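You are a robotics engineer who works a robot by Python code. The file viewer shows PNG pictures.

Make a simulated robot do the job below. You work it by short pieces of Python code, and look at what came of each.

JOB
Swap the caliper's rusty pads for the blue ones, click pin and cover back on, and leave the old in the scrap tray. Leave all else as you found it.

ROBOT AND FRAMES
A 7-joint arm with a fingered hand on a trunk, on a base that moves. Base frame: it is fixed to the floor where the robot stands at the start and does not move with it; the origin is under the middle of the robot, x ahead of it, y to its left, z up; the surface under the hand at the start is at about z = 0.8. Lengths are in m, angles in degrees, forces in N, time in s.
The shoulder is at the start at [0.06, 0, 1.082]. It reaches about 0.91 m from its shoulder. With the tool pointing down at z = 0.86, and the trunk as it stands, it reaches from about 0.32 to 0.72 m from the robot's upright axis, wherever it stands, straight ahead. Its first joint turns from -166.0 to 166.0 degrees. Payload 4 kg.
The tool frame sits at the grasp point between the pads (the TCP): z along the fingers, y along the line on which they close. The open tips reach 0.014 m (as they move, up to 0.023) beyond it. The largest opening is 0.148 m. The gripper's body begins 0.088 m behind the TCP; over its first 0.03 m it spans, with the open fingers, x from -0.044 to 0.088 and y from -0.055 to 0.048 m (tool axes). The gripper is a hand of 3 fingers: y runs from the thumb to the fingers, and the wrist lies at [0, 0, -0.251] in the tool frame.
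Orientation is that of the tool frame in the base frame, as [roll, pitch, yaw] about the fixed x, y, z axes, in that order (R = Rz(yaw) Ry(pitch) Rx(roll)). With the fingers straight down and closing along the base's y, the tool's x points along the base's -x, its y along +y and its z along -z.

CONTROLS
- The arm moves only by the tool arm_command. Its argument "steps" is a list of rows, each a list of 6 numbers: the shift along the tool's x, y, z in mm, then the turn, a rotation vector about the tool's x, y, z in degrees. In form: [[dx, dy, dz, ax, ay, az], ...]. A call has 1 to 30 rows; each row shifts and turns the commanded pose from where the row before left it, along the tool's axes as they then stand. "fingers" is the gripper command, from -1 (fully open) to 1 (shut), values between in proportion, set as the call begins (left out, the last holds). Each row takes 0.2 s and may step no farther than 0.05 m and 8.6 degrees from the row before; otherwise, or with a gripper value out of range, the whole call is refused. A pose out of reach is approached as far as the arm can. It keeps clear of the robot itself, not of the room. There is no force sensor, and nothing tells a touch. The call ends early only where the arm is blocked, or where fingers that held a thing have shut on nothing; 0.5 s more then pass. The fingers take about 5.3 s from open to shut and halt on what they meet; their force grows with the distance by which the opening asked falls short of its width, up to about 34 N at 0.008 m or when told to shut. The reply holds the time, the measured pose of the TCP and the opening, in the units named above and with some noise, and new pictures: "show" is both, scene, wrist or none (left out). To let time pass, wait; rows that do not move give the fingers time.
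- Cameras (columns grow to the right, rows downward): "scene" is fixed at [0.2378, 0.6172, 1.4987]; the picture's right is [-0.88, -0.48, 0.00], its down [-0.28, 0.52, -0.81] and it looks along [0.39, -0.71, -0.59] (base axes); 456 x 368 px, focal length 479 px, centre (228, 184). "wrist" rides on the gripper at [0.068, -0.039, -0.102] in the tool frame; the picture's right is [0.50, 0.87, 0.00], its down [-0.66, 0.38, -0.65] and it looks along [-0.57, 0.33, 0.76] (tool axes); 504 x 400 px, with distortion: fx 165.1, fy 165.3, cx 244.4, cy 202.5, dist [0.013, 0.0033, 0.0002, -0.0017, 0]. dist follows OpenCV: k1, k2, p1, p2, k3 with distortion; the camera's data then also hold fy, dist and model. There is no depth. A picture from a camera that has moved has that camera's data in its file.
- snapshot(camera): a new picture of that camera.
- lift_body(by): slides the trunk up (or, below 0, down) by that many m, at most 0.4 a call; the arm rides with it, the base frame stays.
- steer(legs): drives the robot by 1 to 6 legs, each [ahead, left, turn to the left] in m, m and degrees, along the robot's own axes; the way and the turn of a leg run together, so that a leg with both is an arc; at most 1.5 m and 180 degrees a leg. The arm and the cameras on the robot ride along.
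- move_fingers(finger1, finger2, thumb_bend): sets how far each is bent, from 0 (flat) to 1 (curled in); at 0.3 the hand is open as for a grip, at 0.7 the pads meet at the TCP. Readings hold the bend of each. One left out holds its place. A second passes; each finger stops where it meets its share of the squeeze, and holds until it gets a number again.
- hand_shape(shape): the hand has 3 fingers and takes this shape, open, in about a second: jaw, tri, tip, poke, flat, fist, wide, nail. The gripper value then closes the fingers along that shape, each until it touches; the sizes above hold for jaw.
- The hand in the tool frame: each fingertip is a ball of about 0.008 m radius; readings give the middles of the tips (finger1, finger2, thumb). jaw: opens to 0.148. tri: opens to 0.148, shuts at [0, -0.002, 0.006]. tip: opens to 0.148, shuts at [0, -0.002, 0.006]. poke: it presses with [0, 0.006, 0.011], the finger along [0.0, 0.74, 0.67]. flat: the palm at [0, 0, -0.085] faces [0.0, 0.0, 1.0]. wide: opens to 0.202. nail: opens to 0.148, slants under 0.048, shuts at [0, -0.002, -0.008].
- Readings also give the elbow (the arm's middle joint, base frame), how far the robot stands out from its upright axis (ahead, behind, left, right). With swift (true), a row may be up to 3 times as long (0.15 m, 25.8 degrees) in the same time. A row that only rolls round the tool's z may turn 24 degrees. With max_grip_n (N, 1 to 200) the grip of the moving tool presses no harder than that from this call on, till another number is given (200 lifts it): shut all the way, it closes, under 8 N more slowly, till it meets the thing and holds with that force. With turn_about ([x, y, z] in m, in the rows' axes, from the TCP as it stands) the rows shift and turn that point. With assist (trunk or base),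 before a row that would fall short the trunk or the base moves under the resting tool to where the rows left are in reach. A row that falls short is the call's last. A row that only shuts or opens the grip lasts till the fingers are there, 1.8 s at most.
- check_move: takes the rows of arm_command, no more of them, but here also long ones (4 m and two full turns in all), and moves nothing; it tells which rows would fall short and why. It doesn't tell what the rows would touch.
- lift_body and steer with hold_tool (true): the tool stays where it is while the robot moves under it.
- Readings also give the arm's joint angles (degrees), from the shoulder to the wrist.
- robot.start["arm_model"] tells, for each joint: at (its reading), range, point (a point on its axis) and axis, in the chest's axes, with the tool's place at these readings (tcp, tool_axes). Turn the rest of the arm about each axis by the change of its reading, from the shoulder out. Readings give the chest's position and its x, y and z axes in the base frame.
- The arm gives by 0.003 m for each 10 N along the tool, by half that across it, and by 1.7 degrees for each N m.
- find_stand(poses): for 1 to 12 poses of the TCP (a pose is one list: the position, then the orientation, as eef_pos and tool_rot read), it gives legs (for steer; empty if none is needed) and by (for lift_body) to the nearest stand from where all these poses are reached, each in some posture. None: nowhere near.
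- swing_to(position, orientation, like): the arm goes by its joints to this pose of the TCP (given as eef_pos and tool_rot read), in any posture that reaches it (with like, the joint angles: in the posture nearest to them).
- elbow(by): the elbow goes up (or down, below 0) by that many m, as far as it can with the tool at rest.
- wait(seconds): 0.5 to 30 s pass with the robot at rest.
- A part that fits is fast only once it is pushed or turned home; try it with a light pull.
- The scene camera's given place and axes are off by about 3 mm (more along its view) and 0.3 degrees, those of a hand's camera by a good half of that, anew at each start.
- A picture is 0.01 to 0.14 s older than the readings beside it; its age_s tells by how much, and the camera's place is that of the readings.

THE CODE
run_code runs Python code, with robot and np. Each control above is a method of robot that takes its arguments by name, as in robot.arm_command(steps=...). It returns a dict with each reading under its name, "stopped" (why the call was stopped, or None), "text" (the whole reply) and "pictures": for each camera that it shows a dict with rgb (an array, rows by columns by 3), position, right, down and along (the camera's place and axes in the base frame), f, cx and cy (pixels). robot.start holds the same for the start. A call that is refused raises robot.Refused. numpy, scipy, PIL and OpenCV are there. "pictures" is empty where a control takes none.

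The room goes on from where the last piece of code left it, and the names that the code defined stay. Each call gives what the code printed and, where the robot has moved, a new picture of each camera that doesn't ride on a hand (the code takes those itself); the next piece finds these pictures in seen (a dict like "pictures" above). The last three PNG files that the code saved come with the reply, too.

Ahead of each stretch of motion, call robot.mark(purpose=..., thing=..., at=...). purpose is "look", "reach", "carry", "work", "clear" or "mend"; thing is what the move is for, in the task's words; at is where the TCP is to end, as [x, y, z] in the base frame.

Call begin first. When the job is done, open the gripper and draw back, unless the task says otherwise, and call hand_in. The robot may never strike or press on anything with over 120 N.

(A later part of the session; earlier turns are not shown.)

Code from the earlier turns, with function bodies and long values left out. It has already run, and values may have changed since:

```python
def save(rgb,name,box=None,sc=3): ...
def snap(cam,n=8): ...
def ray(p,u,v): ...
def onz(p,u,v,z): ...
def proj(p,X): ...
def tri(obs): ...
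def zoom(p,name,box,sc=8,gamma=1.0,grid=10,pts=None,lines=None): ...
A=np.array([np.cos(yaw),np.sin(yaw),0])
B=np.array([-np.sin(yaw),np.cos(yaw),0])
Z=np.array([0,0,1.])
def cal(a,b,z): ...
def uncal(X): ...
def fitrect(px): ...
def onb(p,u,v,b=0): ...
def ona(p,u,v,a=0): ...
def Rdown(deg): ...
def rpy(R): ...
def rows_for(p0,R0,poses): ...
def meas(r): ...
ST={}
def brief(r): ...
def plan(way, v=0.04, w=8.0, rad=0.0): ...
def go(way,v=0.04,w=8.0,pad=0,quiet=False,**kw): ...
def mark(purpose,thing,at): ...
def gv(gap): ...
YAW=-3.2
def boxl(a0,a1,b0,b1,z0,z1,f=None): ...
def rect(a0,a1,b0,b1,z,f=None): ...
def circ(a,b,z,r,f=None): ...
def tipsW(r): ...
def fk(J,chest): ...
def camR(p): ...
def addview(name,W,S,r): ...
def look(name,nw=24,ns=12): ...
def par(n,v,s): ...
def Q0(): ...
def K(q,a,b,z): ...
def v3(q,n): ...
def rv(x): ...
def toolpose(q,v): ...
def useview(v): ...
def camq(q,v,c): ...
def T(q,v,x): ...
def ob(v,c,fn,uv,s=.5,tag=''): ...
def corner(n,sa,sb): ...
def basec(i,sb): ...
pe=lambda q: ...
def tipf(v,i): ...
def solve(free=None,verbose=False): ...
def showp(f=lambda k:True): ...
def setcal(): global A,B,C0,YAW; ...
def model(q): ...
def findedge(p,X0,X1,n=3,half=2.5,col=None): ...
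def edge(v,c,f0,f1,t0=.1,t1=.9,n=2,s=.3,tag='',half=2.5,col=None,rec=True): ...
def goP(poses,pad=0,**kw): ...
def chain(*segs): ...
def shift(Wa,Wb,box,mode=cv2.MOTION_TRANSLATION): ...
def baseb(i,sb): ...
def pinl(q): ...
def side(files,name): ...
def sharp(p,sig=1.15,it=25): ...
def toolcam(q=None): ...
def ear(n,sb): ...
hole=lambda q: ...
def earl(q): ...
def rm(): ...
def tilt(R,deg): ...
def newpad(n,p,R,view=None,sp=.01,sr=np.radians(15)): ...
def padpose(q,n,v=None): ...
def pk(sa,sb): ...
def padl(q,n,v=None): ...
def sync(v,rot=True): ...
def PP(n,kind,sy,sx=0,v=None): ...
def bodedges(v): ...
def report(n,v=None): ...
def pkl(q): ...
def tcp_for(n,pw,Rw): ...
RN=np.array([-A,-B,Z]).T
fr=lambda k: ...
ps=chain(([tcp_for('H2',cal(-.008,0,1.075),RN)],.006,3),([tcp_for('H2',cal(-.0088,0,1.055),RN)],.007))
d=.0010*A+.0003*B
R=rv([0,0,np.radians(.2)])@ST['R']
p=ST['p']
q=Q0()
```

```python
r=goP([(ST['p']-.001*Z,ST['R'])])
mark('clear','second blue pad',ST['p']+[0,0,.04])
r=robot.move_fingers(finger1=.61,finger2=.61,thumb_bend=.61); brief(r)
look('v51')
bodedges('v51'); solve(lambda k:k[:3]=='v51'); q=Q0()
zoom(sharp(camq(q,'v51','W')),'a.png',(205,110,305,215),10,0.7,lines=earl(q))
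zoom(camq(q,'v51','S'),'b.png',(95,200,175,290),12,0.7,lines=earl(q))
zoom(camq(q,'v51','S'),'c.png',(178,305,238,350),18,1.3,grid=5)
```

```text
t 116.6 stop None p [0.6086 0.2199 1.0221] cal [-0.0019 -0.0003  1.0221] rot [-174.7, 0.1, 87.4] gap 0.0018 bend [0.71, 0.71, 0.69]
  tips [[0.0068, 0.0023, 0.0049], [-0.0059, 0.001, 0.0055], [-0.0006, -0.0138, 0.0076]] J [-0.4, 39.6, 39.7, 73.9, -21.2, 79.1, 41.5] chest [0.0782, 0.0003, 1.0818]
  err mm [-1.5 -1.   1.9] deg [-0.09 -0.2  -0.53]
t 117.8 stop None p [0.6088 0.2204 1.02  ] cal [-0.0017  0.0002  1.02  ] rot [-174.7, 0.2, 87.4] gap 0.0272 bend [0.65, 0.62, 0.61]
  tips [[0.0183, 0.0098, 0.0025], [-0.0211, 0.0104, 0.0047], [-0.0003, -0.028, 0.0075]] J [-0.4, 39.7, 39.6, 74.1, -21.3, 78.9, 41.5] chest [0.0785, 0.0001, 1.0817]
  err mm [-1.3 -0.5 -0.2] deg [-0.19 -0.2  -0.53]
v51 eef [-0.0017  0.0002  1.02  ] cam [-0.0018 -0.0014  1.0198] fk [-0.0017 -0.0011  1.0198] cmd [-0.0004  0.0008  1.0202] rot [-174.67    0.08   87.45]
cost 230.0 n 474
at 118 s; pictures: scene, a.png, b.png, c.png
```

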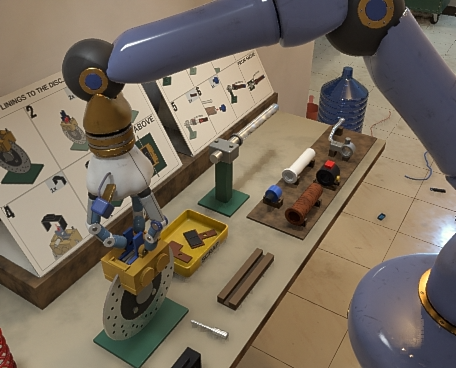

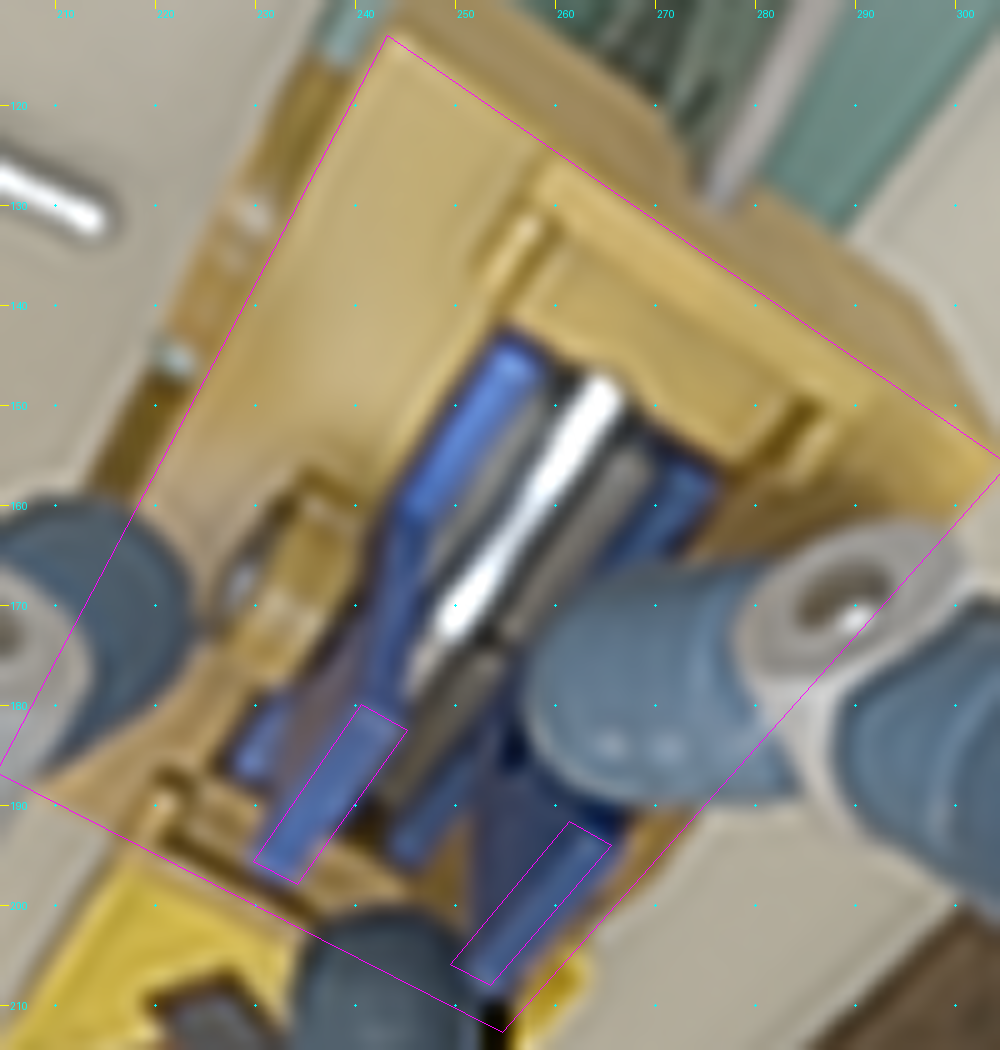

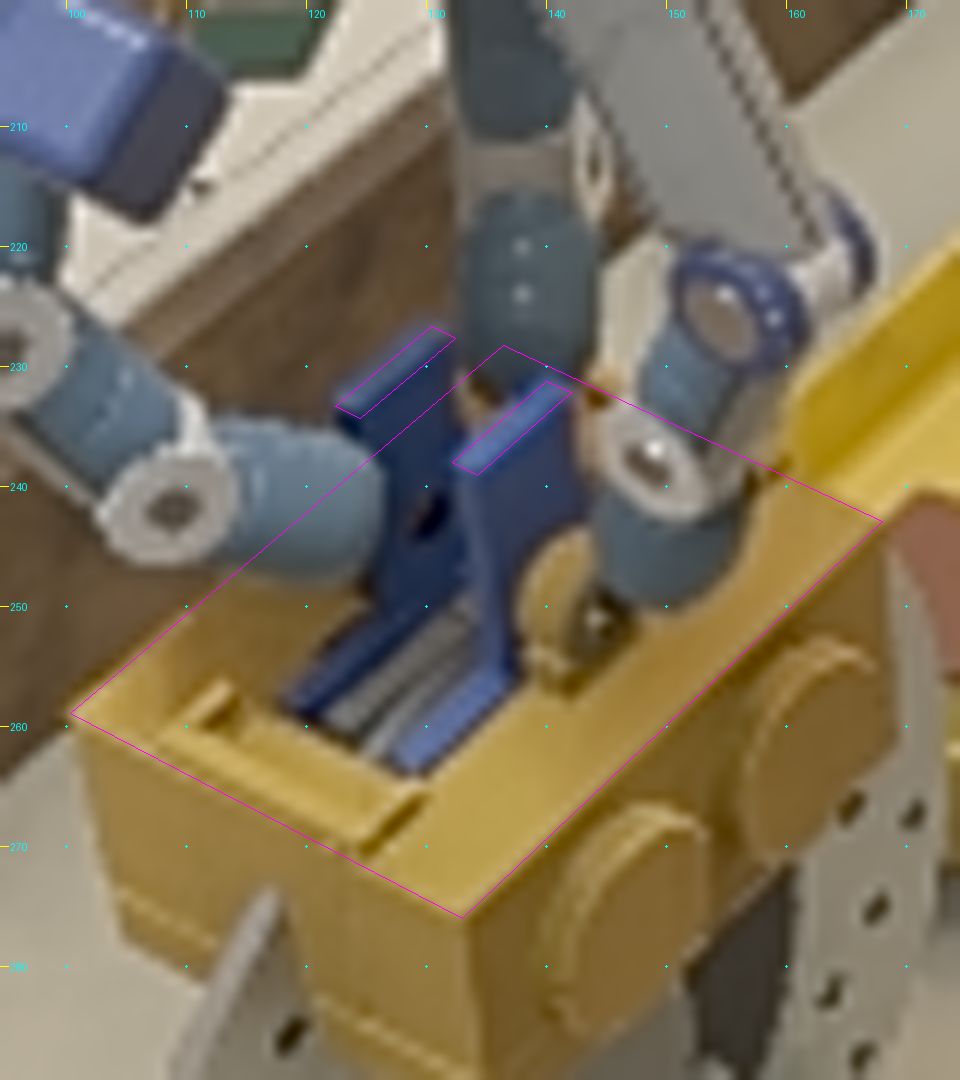

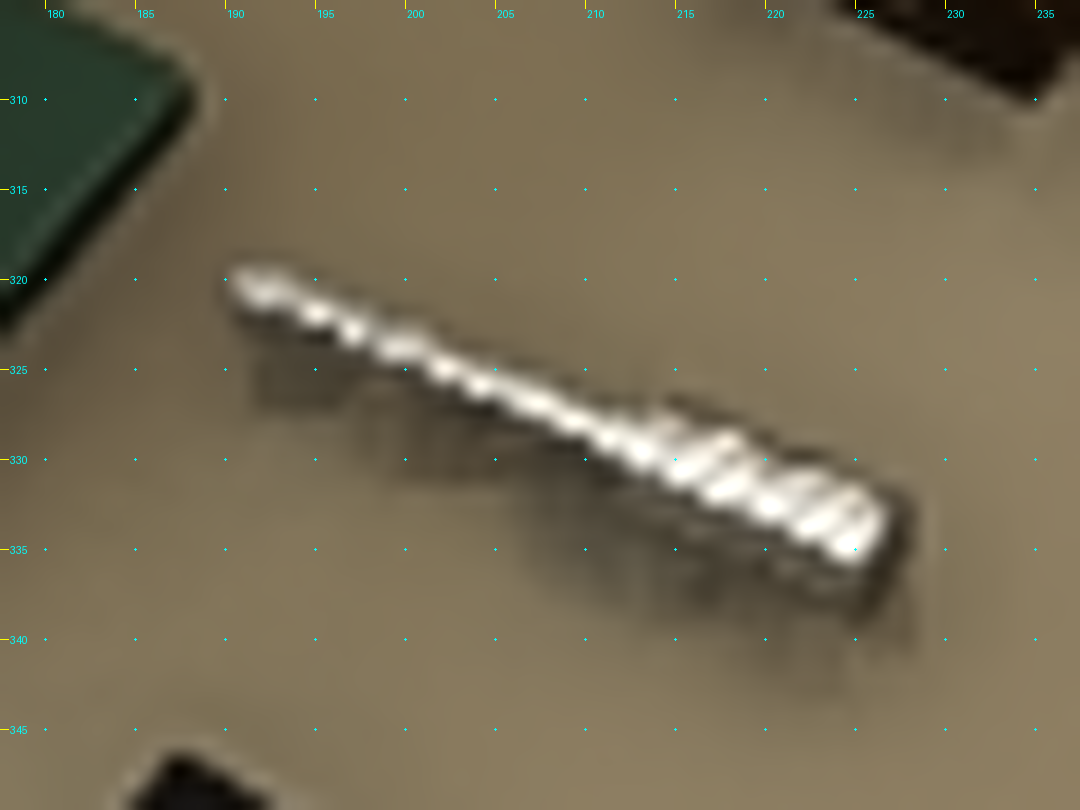

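```python
q=Q0()
fs=[]
for i,(v,c,box,sc) in enumerate([('v38','S',(135,238,155,262),22),('v13','W',(195,218,219,242),22),('v21','W',(230,150,254,174),22)]):
    p=camq(q,v,c); zoom(sharp(p) if c=='W' else p,'/tmp/%d.png'%(i+1),box,sc,0.8,grid=5,pts=[hole(q)]); fs.append('/tmp/%d.png'%(i+1))
side(fs,'a.png'); rm()
Sc=camq(q,'v51','S'); tipw=onz(Sc,190.5,320.3,.8078); endw=onz(Sc,226.3,335.2,.8078); print(tipw,endw,np.linalg.norm(tipw-endw))
fs=[]
for i,v in enumerate(['v44','v47','v20']):
    p=camq(q,v,'W'); uv=proj(p,[tipw,endw]); c=uv.mean(0).astype(int); print(uv)
    zoom(sharp(p),'/tmp/%d.png'%(i+1),(c[0]-25,c[1]-25,c[0]+25,c[1]+25),10,1.3,pts=[tipw,endw]); fs.append('/tmp/%d.png'%(i+1))
side(fs,'b.png'); rm()
zoom(sharp(camq(q,'v16','W')),'c.png',(195,150,260,230),13,1,pts=[tipw,endw],grid=5)
```

```text
[0.5491 0.1737 0.8078] [0.4793 0.1706 0.8078] 0.06988782019526318
[[191.567  193.8638]
 [235.4791 207.6488]]
[[211.1646 119.9616]
 [177.3465 104.2266]]
[[230.9219  65.4929]
 [248.2384   5.538 ]]
at 118 s; pictures: a.png, b.png, c.png
```

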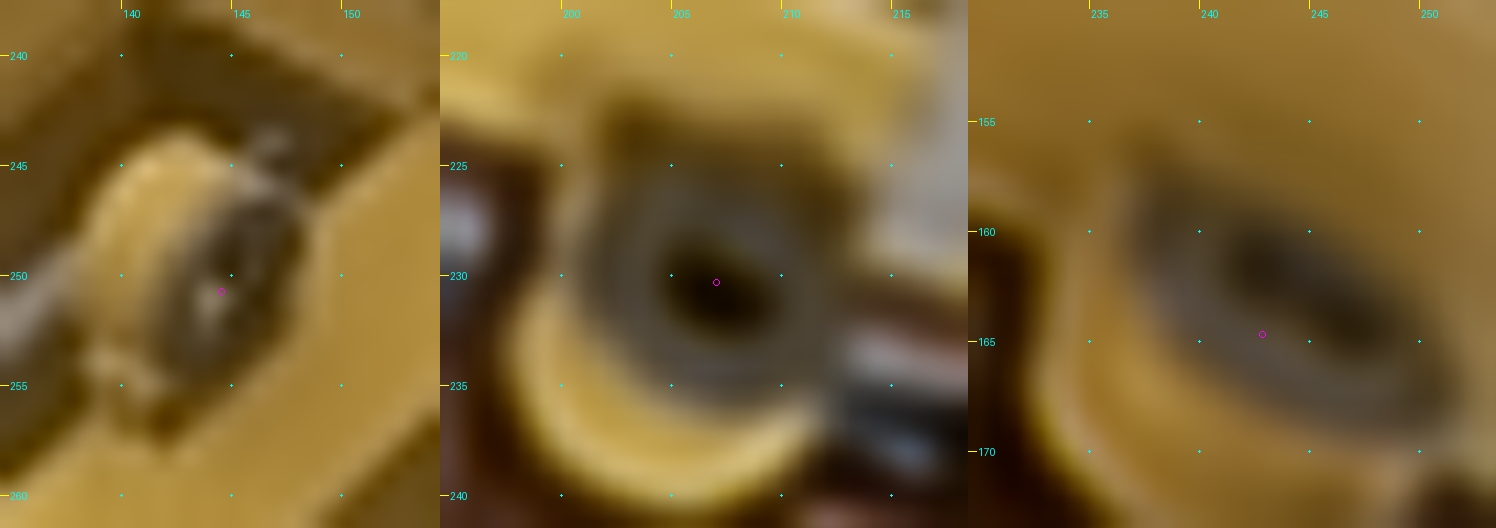

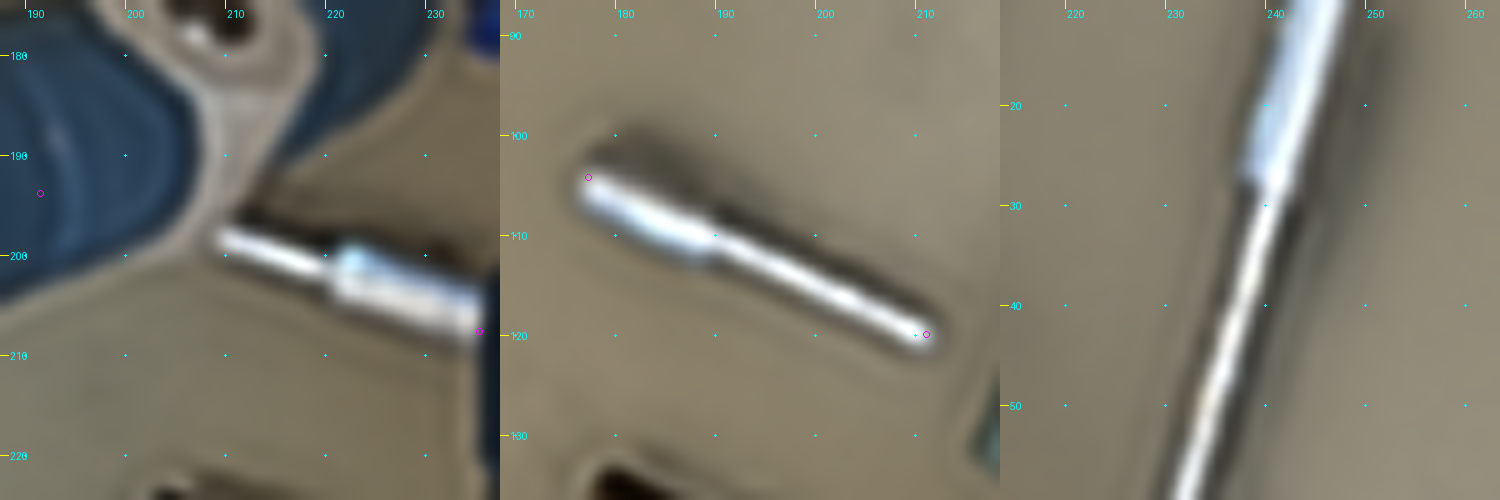

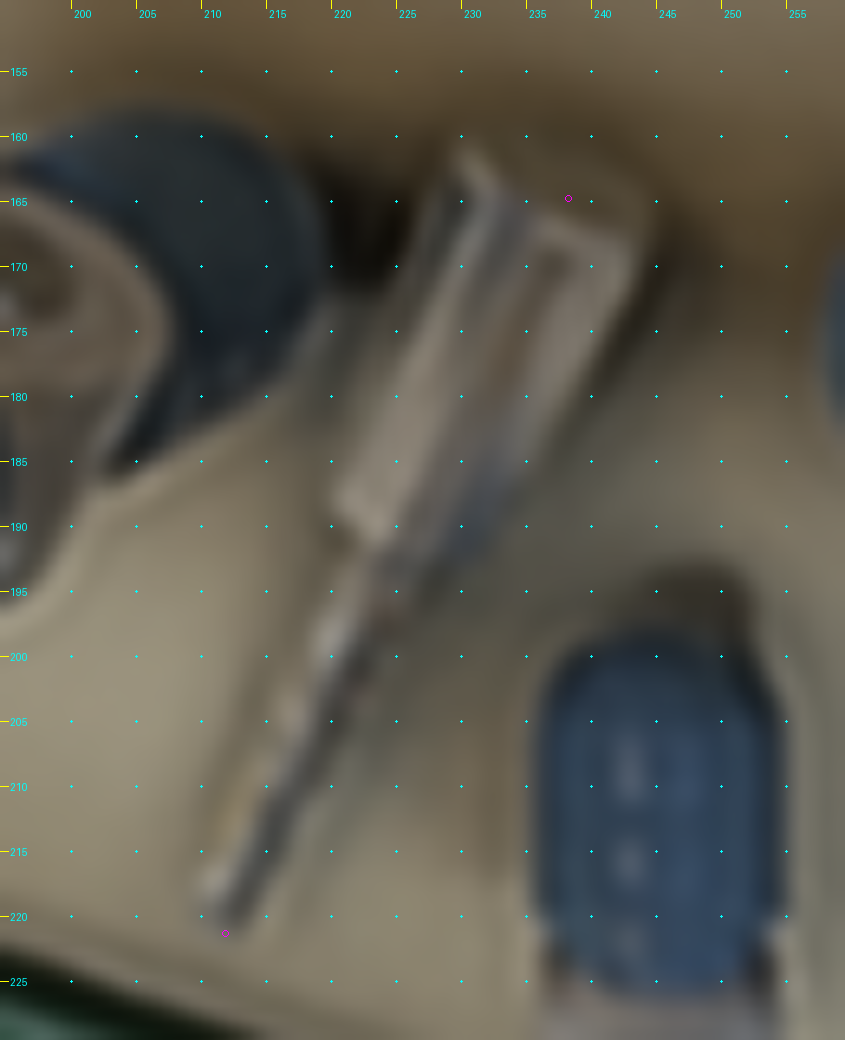

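```python
PYAW=2.6; U=np.array([np.cos(np.radians(PYAW)),np.sin(np.radians(PYAW)),0]); Vv=np.cross(Z,U)
tg=np.array([.4793,.1704,.8162])+.012*U+.0085*Vv
sync('v51',False); p=ST['p']
ps=chain(([(p+[-.001,0,.006],None)],.003),([(p+[-.002,0,.026],None)],.012))
r=goP(ps,fingers=gv(.040))
mark('reach','pin',tg)
ps=chain(([(cal(-.03,-.004,1.058),Rdown(YAW-75)),(cal(-.09,-.025,1.05),Rdown(YAW-40)),(np.array([.495,.183,1.0]),Rdown(YAW-12)),(tg+[0,0,.10],Rdown(PYAW)),(tg+[0,0,.022],None)],.03,8.3))
print(len(ps),robot.check_move(steps=rows_for(ST['p'],ST['R'],ps))['text'])
r=goP(ps)
look('v52')
zoom(sharp(camq(q,'v52','W')),'a.png',(195,130,285,230),10,1,pts=[tipw,endw])
zoom(camq(q,'v52','S'),'b.png',(95,200,175,290),12,0.7,lines=earl(q))
```

```text
t 119.7 stop None p [0.6079 0.2215 1.0464] cal [-0.0027  0.0012  1.0464] rot [-174.7, 0.2, 87.4] gap 0.0397 bend [0.6, 0.59, 0.59]
  tips [[0.0242, 0.0133, 0.0047], [-0.0233, 0.0142, 0.0058], [-0.0003, -0.0279, 0.0065]] J [-1.1, 38.5, 39.8, 70.7, -20.4, 82.9, 41.0] chest [0.0785, 0.0001, 1.0817]
  err mm [1.2 2.1 0.3] deg [-0.19 -0.2  -0.53]
16 every row is in reach
fingertips at the last pose, as now bent (base frame): [[0.466, 0.194, 0.834], [0.514, 0.196, 0.833], [0.492, 0.153, 0.832]]
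t 123.3 stop None p [0.4896 0.1826 0.8365] cal [-0.1184 -0.0447  0.8365] rot [179.9, -0.4, -177.7] gap 0.0398 bend [0.6, 0.59, 0.59]
  tips [[0.0242, 0.0133, 0.0047], [-0.0233, 0.0142, 0.0058], [-0.0003, -0.0279, 0.0065]] J [11.9, 42.0, 48.4, 119.2, -48.6, 41.4, -23.8] chest [0.0783, 0.0001, 1.0818]
  err mm [-1.3  3.2 -1.7] deg [ 0.08  0.4  -0.3 ]
v52 eef [-0.1184 -0.0447  0.8365] cam [-0.1174 -0.0444  0.8376] fk [-0.1176 -0.0437  0.8377] cmd [-0.1169 -0.0478  0.8382] rot [ 179.88   -0.35 -177.72]
at 123 s; pictures: scene, a.png, b.png
```

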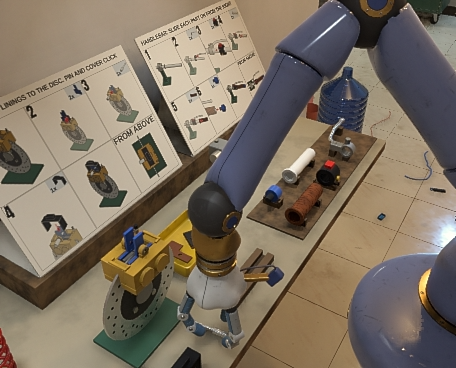

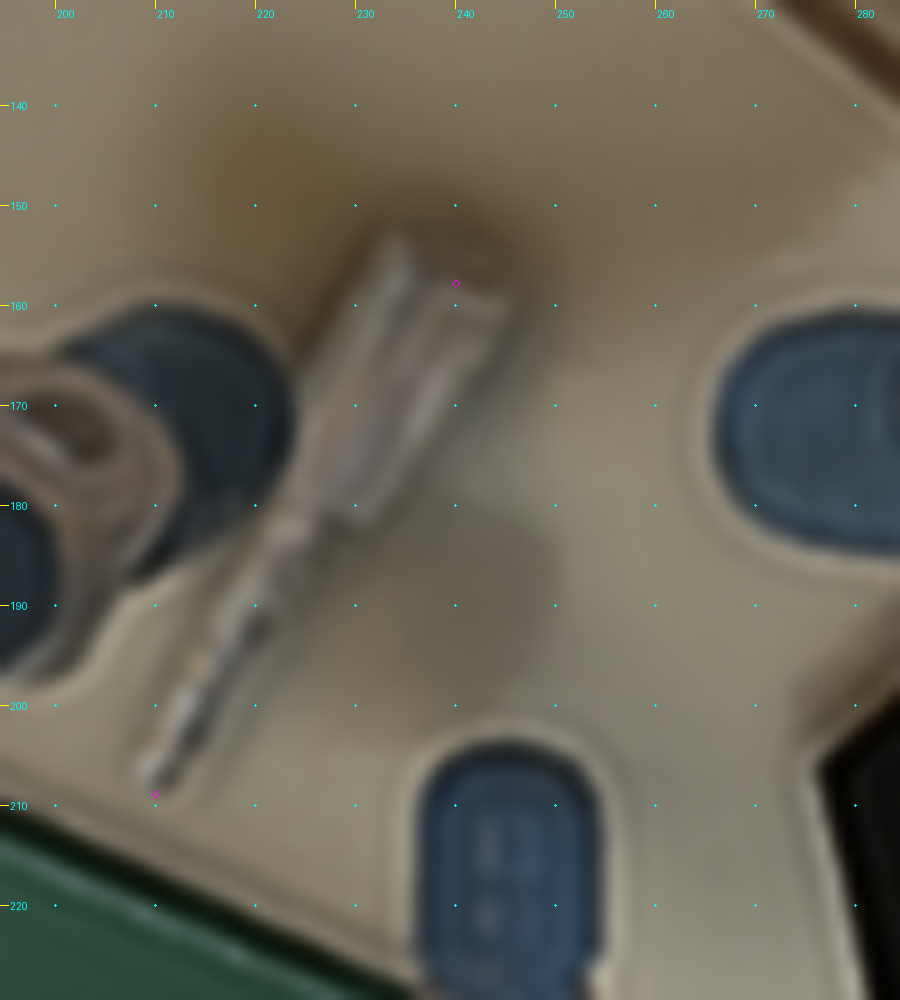

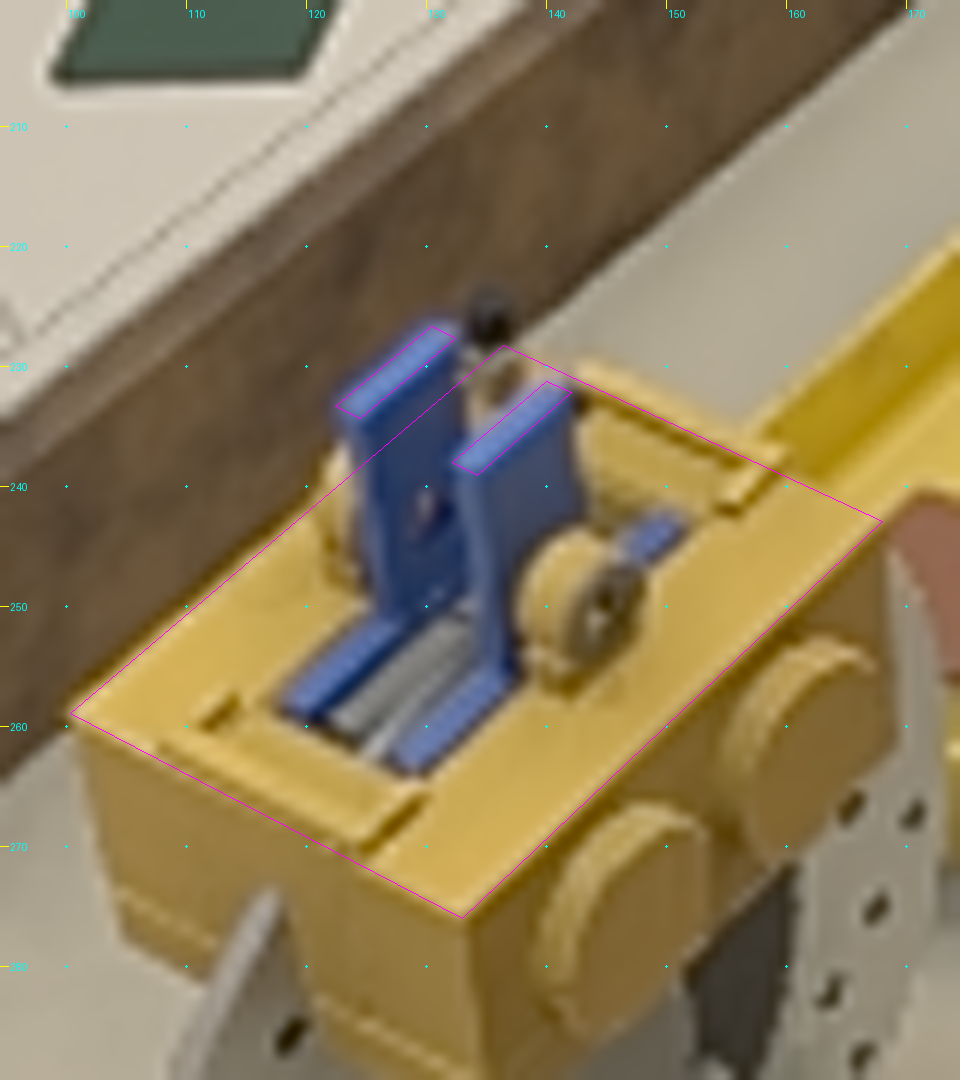

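```python
sync('v52')
tg=np.array([.4788,.1700,.8162])+.012*U+.0088*Vv
r=go([(tg+[0,0,.008],Rdown(PYAW)),(tg,None)],v=.006)
look('v53')
tp,tR=toolpose(q,'v53'); print(tR.T@(endw-tp),tR.T@(tipw-tp))
zoom(sharp(camq(q,'v53','W')),'a.png',(195,145,285,235),10,.8,pts=[tipw,endw])
```

```text
t 124.5 stop None p [0.4903 0.179  0.8162] cal [-0.1175 -0.0482  0.8162] rot [-179.9, 0.3, -177.3] gap 0.0398 bend [0.6, 0.59, 0.59]
  tips [[0.0242, 0.0133, 0.0047], [-0.0233, 0.0142, 0.0058], [-0.0003, -0.0279, 0.0065]] J [10.0, 43.5, 45.0, 120.1, -52.3, 38.3, -21.6] chest [0.0785, 0.0001, 1.0818]
  err mm [-0.1 -0.3  0. ] deg [-0.09 -0.3   0.1 ]
v53 eef [-0.1175 -0.0482  0.8162] cam [-0.1156 -0.0498  0.8171] fk [-0.1169 -0.0491  0.8172] cmd [-0.1174 -0.0479  0.8162] rot [-179.79    0.27 -177.24]
[ 0.0123 -0.007   0.0088] [-0.0576 -0.0072  0.0092]
at 124 s; pictures: scene, a.png
```

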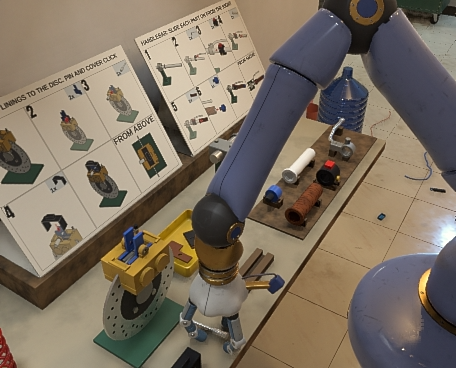

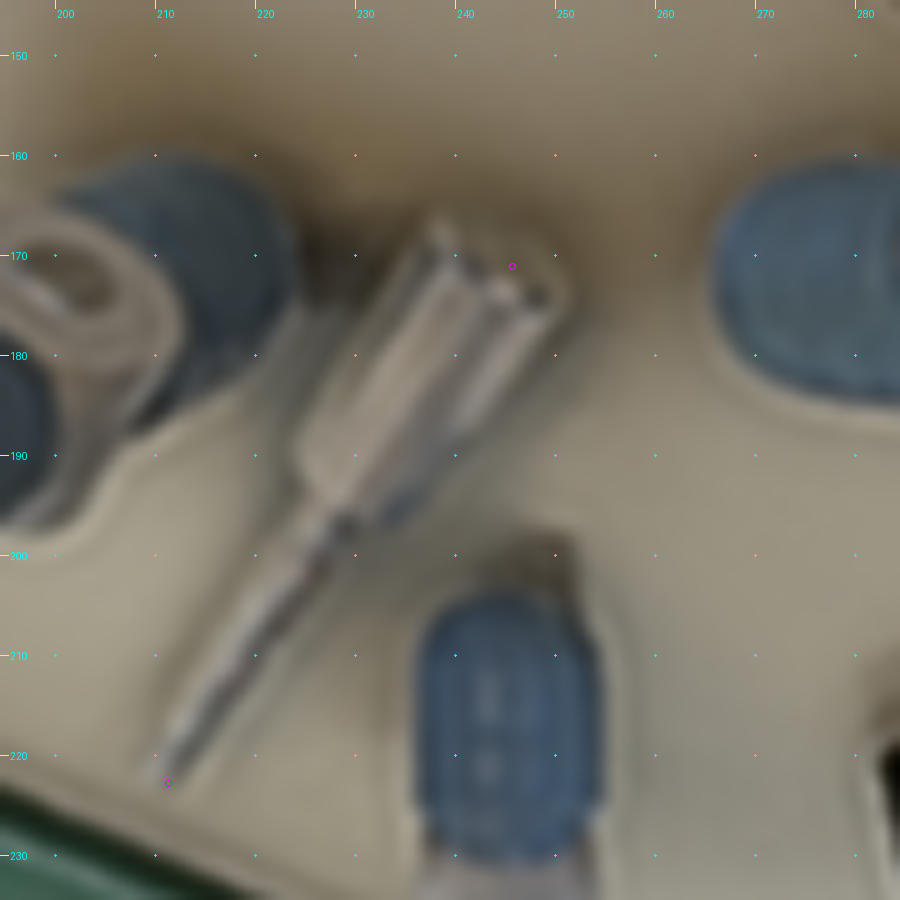

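```python
r=goP([(ST['p']+.0008*Vv-.001*Z,ST['R'])],fingers=gv(.034),max_grip_n=18)
r=robot.move_fingers(finger1=.707,finger2=.707,thumb_bend=.622); brief(r)
look('v54',12,4)
r=robot.move_fingers(thumb_bend=.655); brief(r)
look('v55')
zoom(sharp(camq(q,'v54','W')),'a.png',(195,145,285,235),8,.8,pts=[tipw,endw])
zoom(sharp(camq(q,'v55','W')),'b.png',(195,145,285,235),8,.8,pts=[tipw,endw])
```

```text
t 125.1 stop None p [0.4903 0.1791 0.8159] cal [-0.1175 -0.0481  0.8159] rot [-179.9, 0.3, -177.3] gap 0.0325 bend [0.64, 0.64, 0.62]
  tips [[0.018, 0.0104, 0.0033], [-0.0185, 0.0096, 0.0042], [-0.0001, -0.0212, 0.0052]] J [9.9, 43.5, 44.9, 120.1, -52.3, 38.2, -21.5] chest [0.0785, 0.0001, 1.0818]
  err mm [-0.1 -1.   0.7] deg [-0.09 -0.3   0.1 ]
t 126.2 stop None p [0.4903 0.1791 0.816 ] cal [-0.1175 -0.0481  0.816 ] rot [-179.9, 0.3, -177.3] gap 0.0129 bend [0.7, 0.7, 0.62]
  tips [[0.0072, 0.0043, 0.0042], [-0.0079, 0.0039, 0.0058], [0.0001, -0.0224, 0.0063]] J [9.9, 43.5, 44.9, 120.1, -52.3, 38.2, -21.5] chest [0.0785, 0.0001, 1.0818]
  err mm [-0.1 -1.   0.8] deg [-0.09 -0.3   0.1 ]
v54 eef [-0.1175 -0.0481  0.816 ] cam [-0.1156 -0.0497  0.8169] fk [-0.1169 -0.0489  0.8169] cmd [-0.1175 -0.0471  0.8152] rot [-179.8     0.28 -177.25]
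t 127.5 stop None p [0.4917 0.1793 0.8168] cal [-0.1161 -0.0479  0.8168] rot [-179.9, 0.3, -177.3] gap 0.0082 bend [0.69, 0.69, 0.65]
  tips [[0.007, 0.0052, 0.007], [-0.0071, 0.0049, 0.0076], [0.0006, -0.0184, 0.006]] J [9.9, 43.4, 45.0, 120.1, -52.2, 38.3, -21.6] chest [0.0784, 0.0002, 1.0818]
  err mm [ 1.3 -0.8  1.6] deg [-0.09 -0.3   0.1 ]
v55 eef [-0.1161 -0.0479  0.8168] cam [-0.116  -0.0488  0.8176] fk [-0.117  -0.0485  0.8178] cmd [-0.1175 -0.0471  0.8152] rot [-179.87    0.31 -177.22]
at 127 s; pictures: scene, a.png, b.png
```

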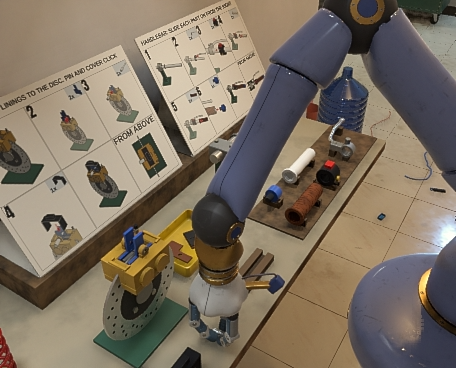

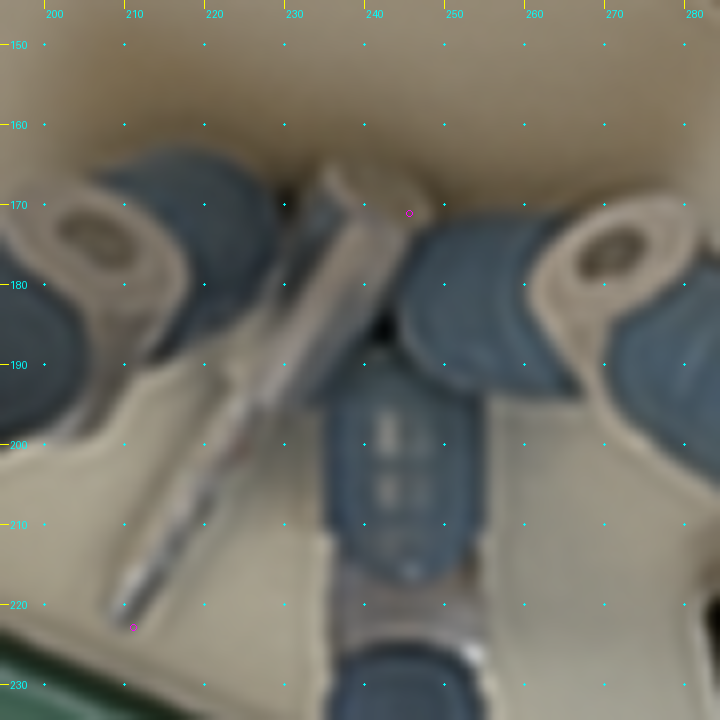

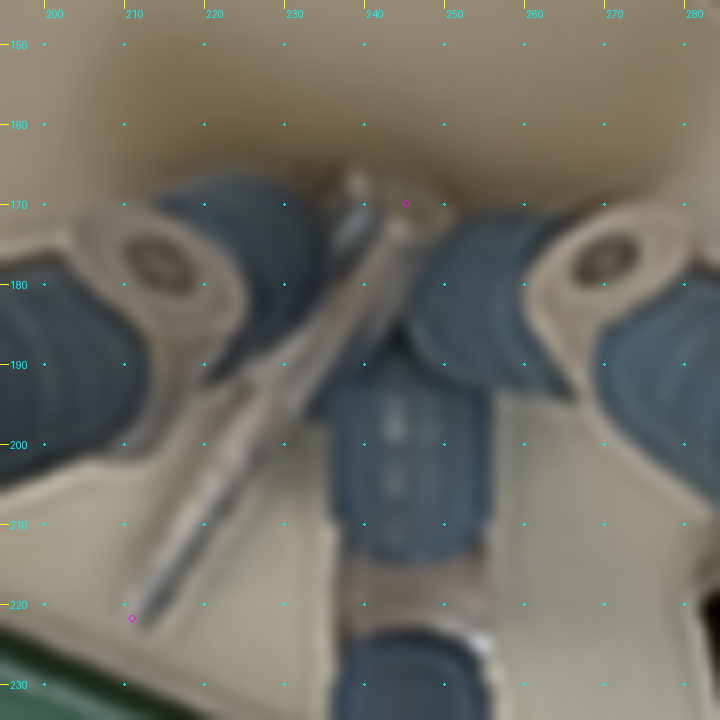

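```python
tg=cal(-.090,.007,1.0075)
mark('carry','pin',tg)
p=ST['p']
ps=chain(([(p+[0,0,.012],None)],.006),([(p+[.002,.012,.10],Rdown(0)),(cal(-.108,-.002,.995),Rdown(YAW)),(cal(-.100,.006,1.006),None),(tg,None)],.022))
r=goP(ps,pad=1)
look('v56',32)
zoom(sharp(camq(q,'v56','W')),'a.png',(190,155,270,245),12,.8,grid=5)
zoom(camq(q,'v56','S'),'b.png',(125,225,205,295),12,0.7)
```

```text
t 130.9 stop None p [0.5218 0.2304 1.0065] cal [-0.0892  0.005   1.0065] rot [180.0, 0.2, 176.7] gap 0.0082 bend [0.69, 0.7, 0.65]
  tips [[0.0085, 0.0038, 0.007], [-0.0069, 0.0038, 0.0071], [0.0006, -0.0184, 0.006]] J [15.1, 32.1, 62.7, 100.5, -31.1, 66.5, -29.8] chest [0.0786, 0.0002, 1.0821]
  err mm [ 0.7 -2.1 -1. ] deg [-0.01 -0.2   0.14]
v56 eef [-0.0892  0.005   1.0065] cam [-0.0888  0.0043  1.0072] fk [-0.0899  0.0051  1.0082] cmd [-0.09    0.007   1.0075] rot [179.93   0.22 176.67]
at 131 s; pictures: scene, a.png, b.png
```

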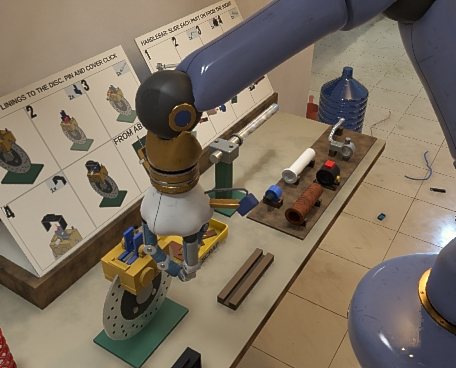

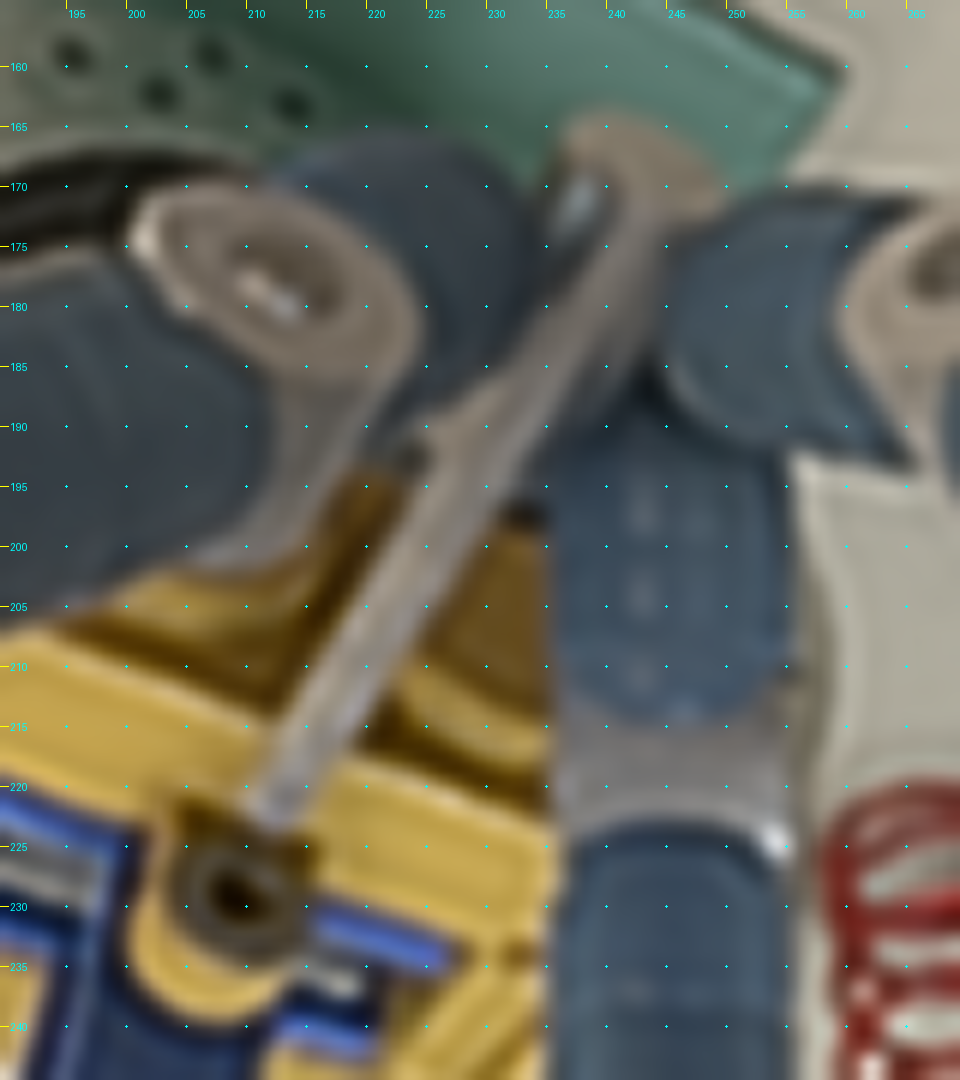

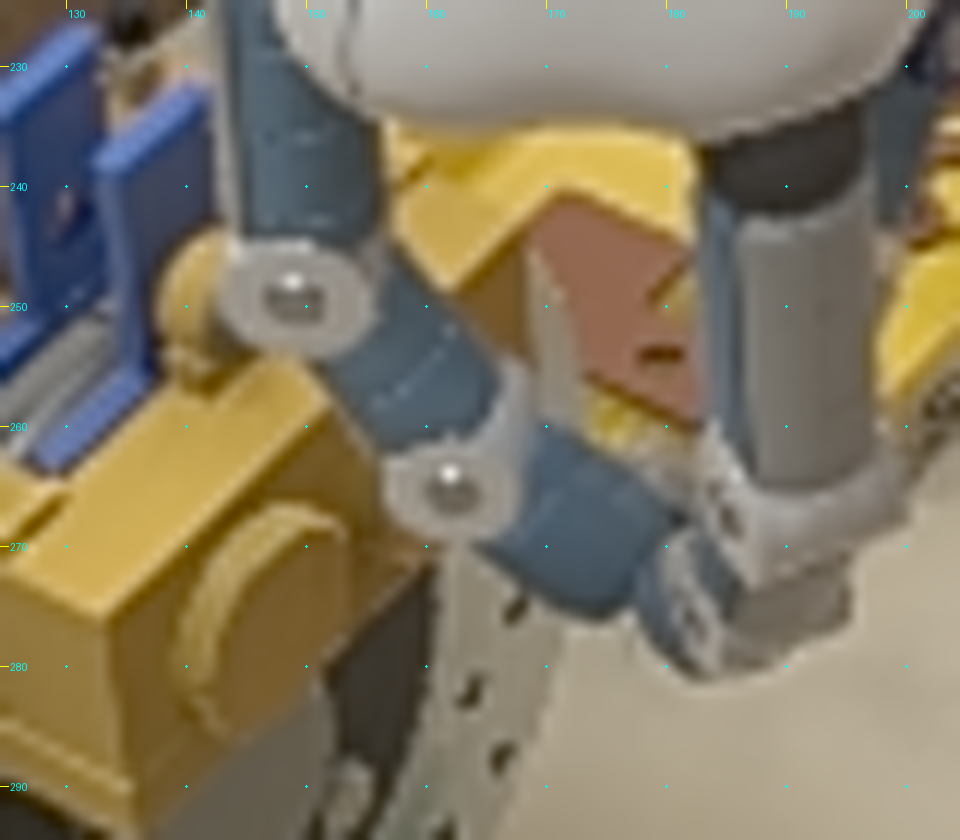

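```python
ob('v38','S',hole,(145.1,250.4),.3,'hole');ob('v21','W',hole,(244.7,162.7),.4,'hole');ob('v20','W',hole,(245,142.2),.5,'hole');ob('v56','W',hole,(209,229),.4,'hole')
ob('v56','W',baseb(0,1),(260.3,160),.7,'base')
for v in ('v20','v21'):
    edge(v,'W',corner('bod',-1,1),corner('bod',-1,-1),.3,.95,n=3,tag='bod a0')
    edge(v,'W',corner('bod',-1,-1),corner('bod',1,-1),.03,.25,n=1,tag='bod b0',col=[1,0,-1])
edge('v20','W',corner('bod',-1,1),corner('bod',1,1),.04,.2,n=1,tag='bod b1',col=[1,0,-1])
edge('v56','W',corner('bod',-1,1),corner('bod',-1,-1),.12,.3,n=1,tag='bod a0');edge('v56','W',corner('bod',-1,1),corner('bod',-1,-1),.55,.75,n=1,tag='bod a0')
edge('v56','W',baseb(0,1),baseb(0,-1),.05,.95,n=3,tag='base a0');edge('v56','W',basec(0,-1),basec(1,-1),.06,.3,n=1,tag='base b0')
solve(); showp(lambda k:k[:2] in('ho','cx','cy','pi','bo','tz') or k[0]=='w' or k[:3] in('v56','v12')); setcal(); q=Q0()
TC=toolcam()
def pinpose(e_uv,t_uv,ze=.0098,L=.0699):
    e=onz(TC,*e_uv,ze); d=ray(TC,*t_uv); o=TC['position']-e
    s=-(o@d)+np.sqrt((o@d)**2-(o@o-L*L)); return e,TC['position']+s*d
for nm,e_,t_,ze in [('v53',(244.2,170.3),(211.1,222.8),.009),('v55',(244.3,170.3),(212.3,222.6),.0096),('v56',(243,169),(212.3,223.1),.0098)]:
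    e,t=pinpose(e_,t_,ze); print(nm,e*1000,t*1000,uncal(T(q,nm,e))*1000,uncal(T(q,nm,t))*1000)
print('v12 end',onb(camq(q,'v12','W'),242.7,171.8,0),uncal(onz(camq(q,'v12','W'),242.7,171.8,q['hole_z'])),'v12 tcp',uncal(toolpose(q,'v12')[0]))
def pinlines(e,t):
    u=(t-e)/np.linalg.norm(t-e); a=np.cross(u,Z);a/=np.linalg.norm(a);b=np.cross(u,a)
    return [[e+u*s+r*(a*np.cos(x)+b*np.sin(x)) for x in np.linspace(0,2*np.pi,25)] for s,r in [(0,.0062),(.026,.0062),(.04,.0024),(.055,.0024),(.069,.002)]]
zoom(sharp(camq(q,'v56','W')),'a.png',(190,155,270,245),12,.8,grid=5,lines=pinlines(T(q,'v56',e),T(q,'v56',t))+circ(q['hole_a'],0,q['hole_z'],.003)+circ(q['hole_a'],0,q['hole_z'],.0065))
```

```text
cost 294.5 n 499
wx 1.12±0.33; wrx 0.02±0.06; wy -1.78±0.27; wry 0.10±0.07; wz -3.60±0.50; wrz 0.07±0.09; cx 610.46±0.18; cy 219.94±0.17; cyaw -3.46±0.12; bod_a 31.64±0.08; bod_b 40.54±0.12; bod_z 986.60±0.47; pin_a0 -47.34±0.54; pin_z 997.60±1.05; tz 801.53±0.58; hole_a -21.63±0.40; hole_z 998.27±0.64; v12_x 0.05±0.29; v12_rx -0.01±0.05; v12_y -0.53±0.30; v12_ry -0.00±0.05; v12_z -0.02±0.33; v12_rz -0.01±0.05; v56_x -0.37±0.32; v56_rx -0.02±0.05; v56_y 0.12±0.31; v56_ry 0.03±0.05; v56_z 0.15±0.33; v56_rz -0.00±0.05
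v53 [12.207  -8.3478  9.    ] [-57.6866  -7.4108   9.1189] [-127.7221  -58.5487  807.633 ] [-58.3403 -50.0549 807.8356]
v55 [11.949  -8.1084  9.6   ] [-57.9214  -6.1515  10.1489] [-126.9821  -57.5659  807.5416] [-57.7357 -48.0312 807.3654]
v56 [12.3406 -9.5148  9.8   ] [-57.4759  -6.172    9.0983] [-101.6329   -4.6705  997.1678] [-31.8268  -1.1705 998.1057]
v12 end [-0.0755 -0.      0.9894] [-0.08   -0.0025  0.9983] v12 tcp [-0.0698  0.0062  1.0077]
at 131 s; pictures: a.png
```

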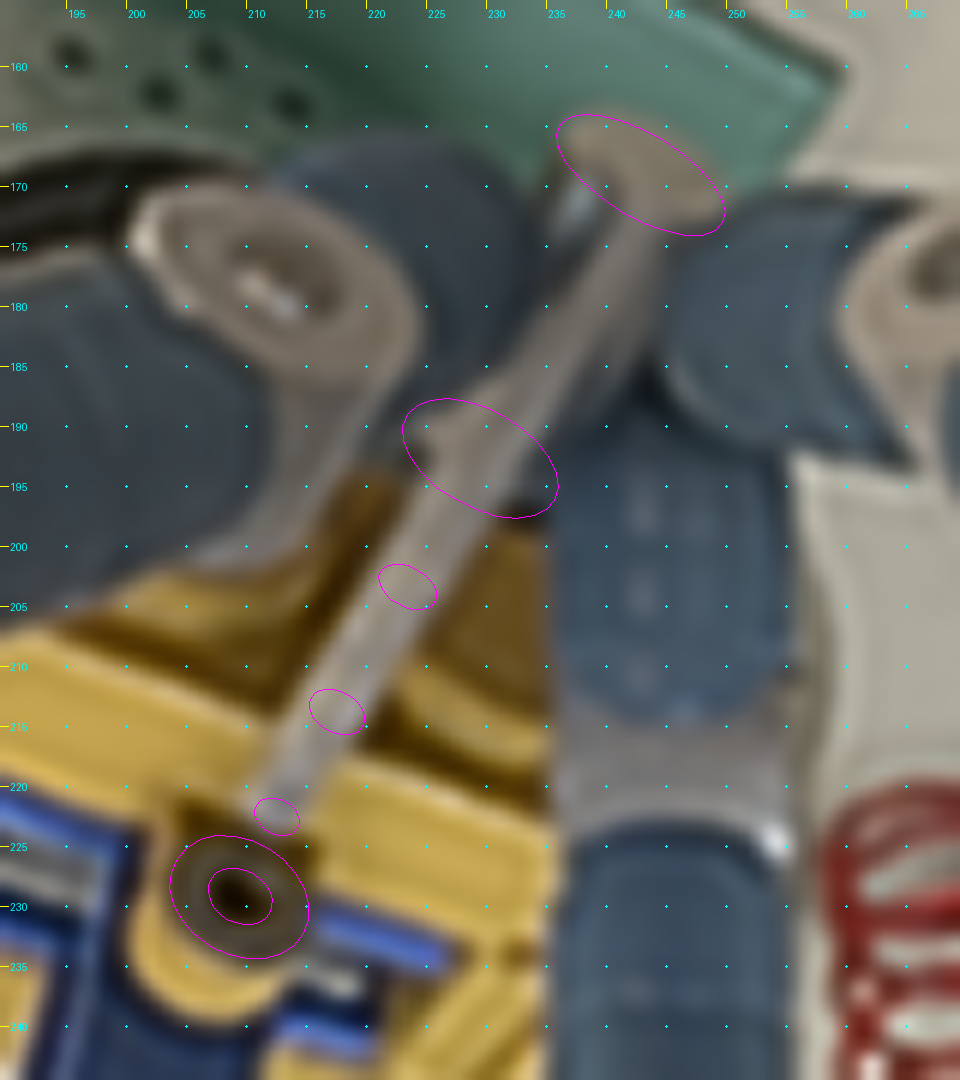

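```python
def shaftoff(v,e,t,ss=(.038,.048,.058,.066)):
    p=camq(Q0(),v,'W'); E,Tt=T(Q0(),v,e),T(Q0(),v,t); u=(Tt-E)/np.linalg.norm(Tt-E)
    n=np.cross(u,E-p['position']); n/=np.linalg.norm(n); n*=np.sign(n@B); out=[]
    for s0,s1 in zip(ss[:-1],ss[1:]):
        o=[]
        for sg in (-1,1):
            ed=findedge(p,E+u*s0+sg*.0028*n,E+u*s1+sg*.0028*n,1,2,col=[.5,.3,-1])[0]
            d=ray(p,*ed[1]); M=E+u*(s0+s1)/2; X=p['position']+d*np.linalg.norm(M-p['position']); o.append((X-M)@n*1000)
        out.append(np.round([o[0],o[1],sum(o)/2],2))
    return out
print(shaftoff('v56',e,t))
off=np.mean([o[2] for o in shaftoff('v56',e,t)[1:]])/1000
t=t+np.array([0,off,0]); PE,PT=e.copy(),t.copy()
def pin_tcp(a,b=0,z=.9981,e=None,t=None):
    e=PE if e is None else e; t=PT if t is None else t
    R=Rdown(YAW); u=R@(t-e); u/=np.linalg.norm(u); ax=np.cross(u,A); R=rv(ax)@R
    return cal(a,b,z)-R@t,R
sync('v56')
mark('work','pin',pin_tcp(.0225)[0])
r=goP(chain(([pin_tcp(-.0245)],.003,1.5)),pad=1)
look('v57',32)
def pinview(v):
    edge(v,'W',corner('bod',-1,1),corner('bod',-1,-1),.15,.3,n=1,tag='bod a0');edge(v,'W',corner('bod',-1,1),corner('bod',-1,-1),.55,.7,n=1,tag='bod a0')
    edge(v,'W',baseb(0,1),baseb(0,-1),.05,.95,n=3,tag='base a0');edge(v,'W',basec(0,-1),basec(1,-1),.06,.3,n=1,tag='base b0');edge(v,'W',basec(0,1),basec(1,1),.04,.2,n=1,tag='base b1')
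    solve(lambda k:k[:3]==v)
pinview('v57'); q=Q0()
print(uncal(T(q,'v57',PE))*1000,uncal(T(q,'v57',PT))*1000,shaftoff('v57',PE,PT))
zoom(sharp(camq(q,'v57','W')),'a.png',(190,155,270,245),12,.8,grid=5,lines=pinlines(T(q,'v57',PE),T(q,'v57',PT))[:2]+circ(q['hole_a'],0,q['hole_z'],.0065))
zoom(sharp(camq(q,'v57','W')),'b.png',(195,205,230,242),24,.8,grid=5)
```

```text
[array([-2.98,  2.8 , -0.09]), array([-3.18,  2.61, -0.29]), array([-3.2,  2.2, -0.5])]
t 132.0 stop None p [0.5278 0.2355 1.0094] cal [-0.0834  0.0105  1.0094] rot [179.8, -0.3, 174.2] gap 0.0082 bend [0.69, 0.7, 0.65]
  tips [[0.0085, 0.0038, 0.007], [-0.0069, 0.0038, 0.0071], [0.0006, -0.0184, 0.006]] J [13.2, 33.4, 61.1, 97.9, -31.1, 67.8, -27.8] chest [0.0784, 0.0002, 1.0821]
  err mm [-1.8  1.7  1.6] deg [ 0.18 -0.3   0.07]
v57 eef [-0.0834  0.0105  1.0094] cam [-0.082   0.0104  1.0079] fk [-0.0819  0.0095  1.0085] cmd [-0.0816  0.009   1.0078] rot [179.9   -0.32 174.13]
cost 251.5 n 506
[-95.3734   0.9838 999.148 ] [-25.4919   0.974  999.4653] [array([-2.52,  3.08,  0.28]), array([-2.7 ,  2.8 ,  0.05]), array([-3.1,  2.7, -0.2])]
at 132 s; pictures: scene, a.png, b.png
```

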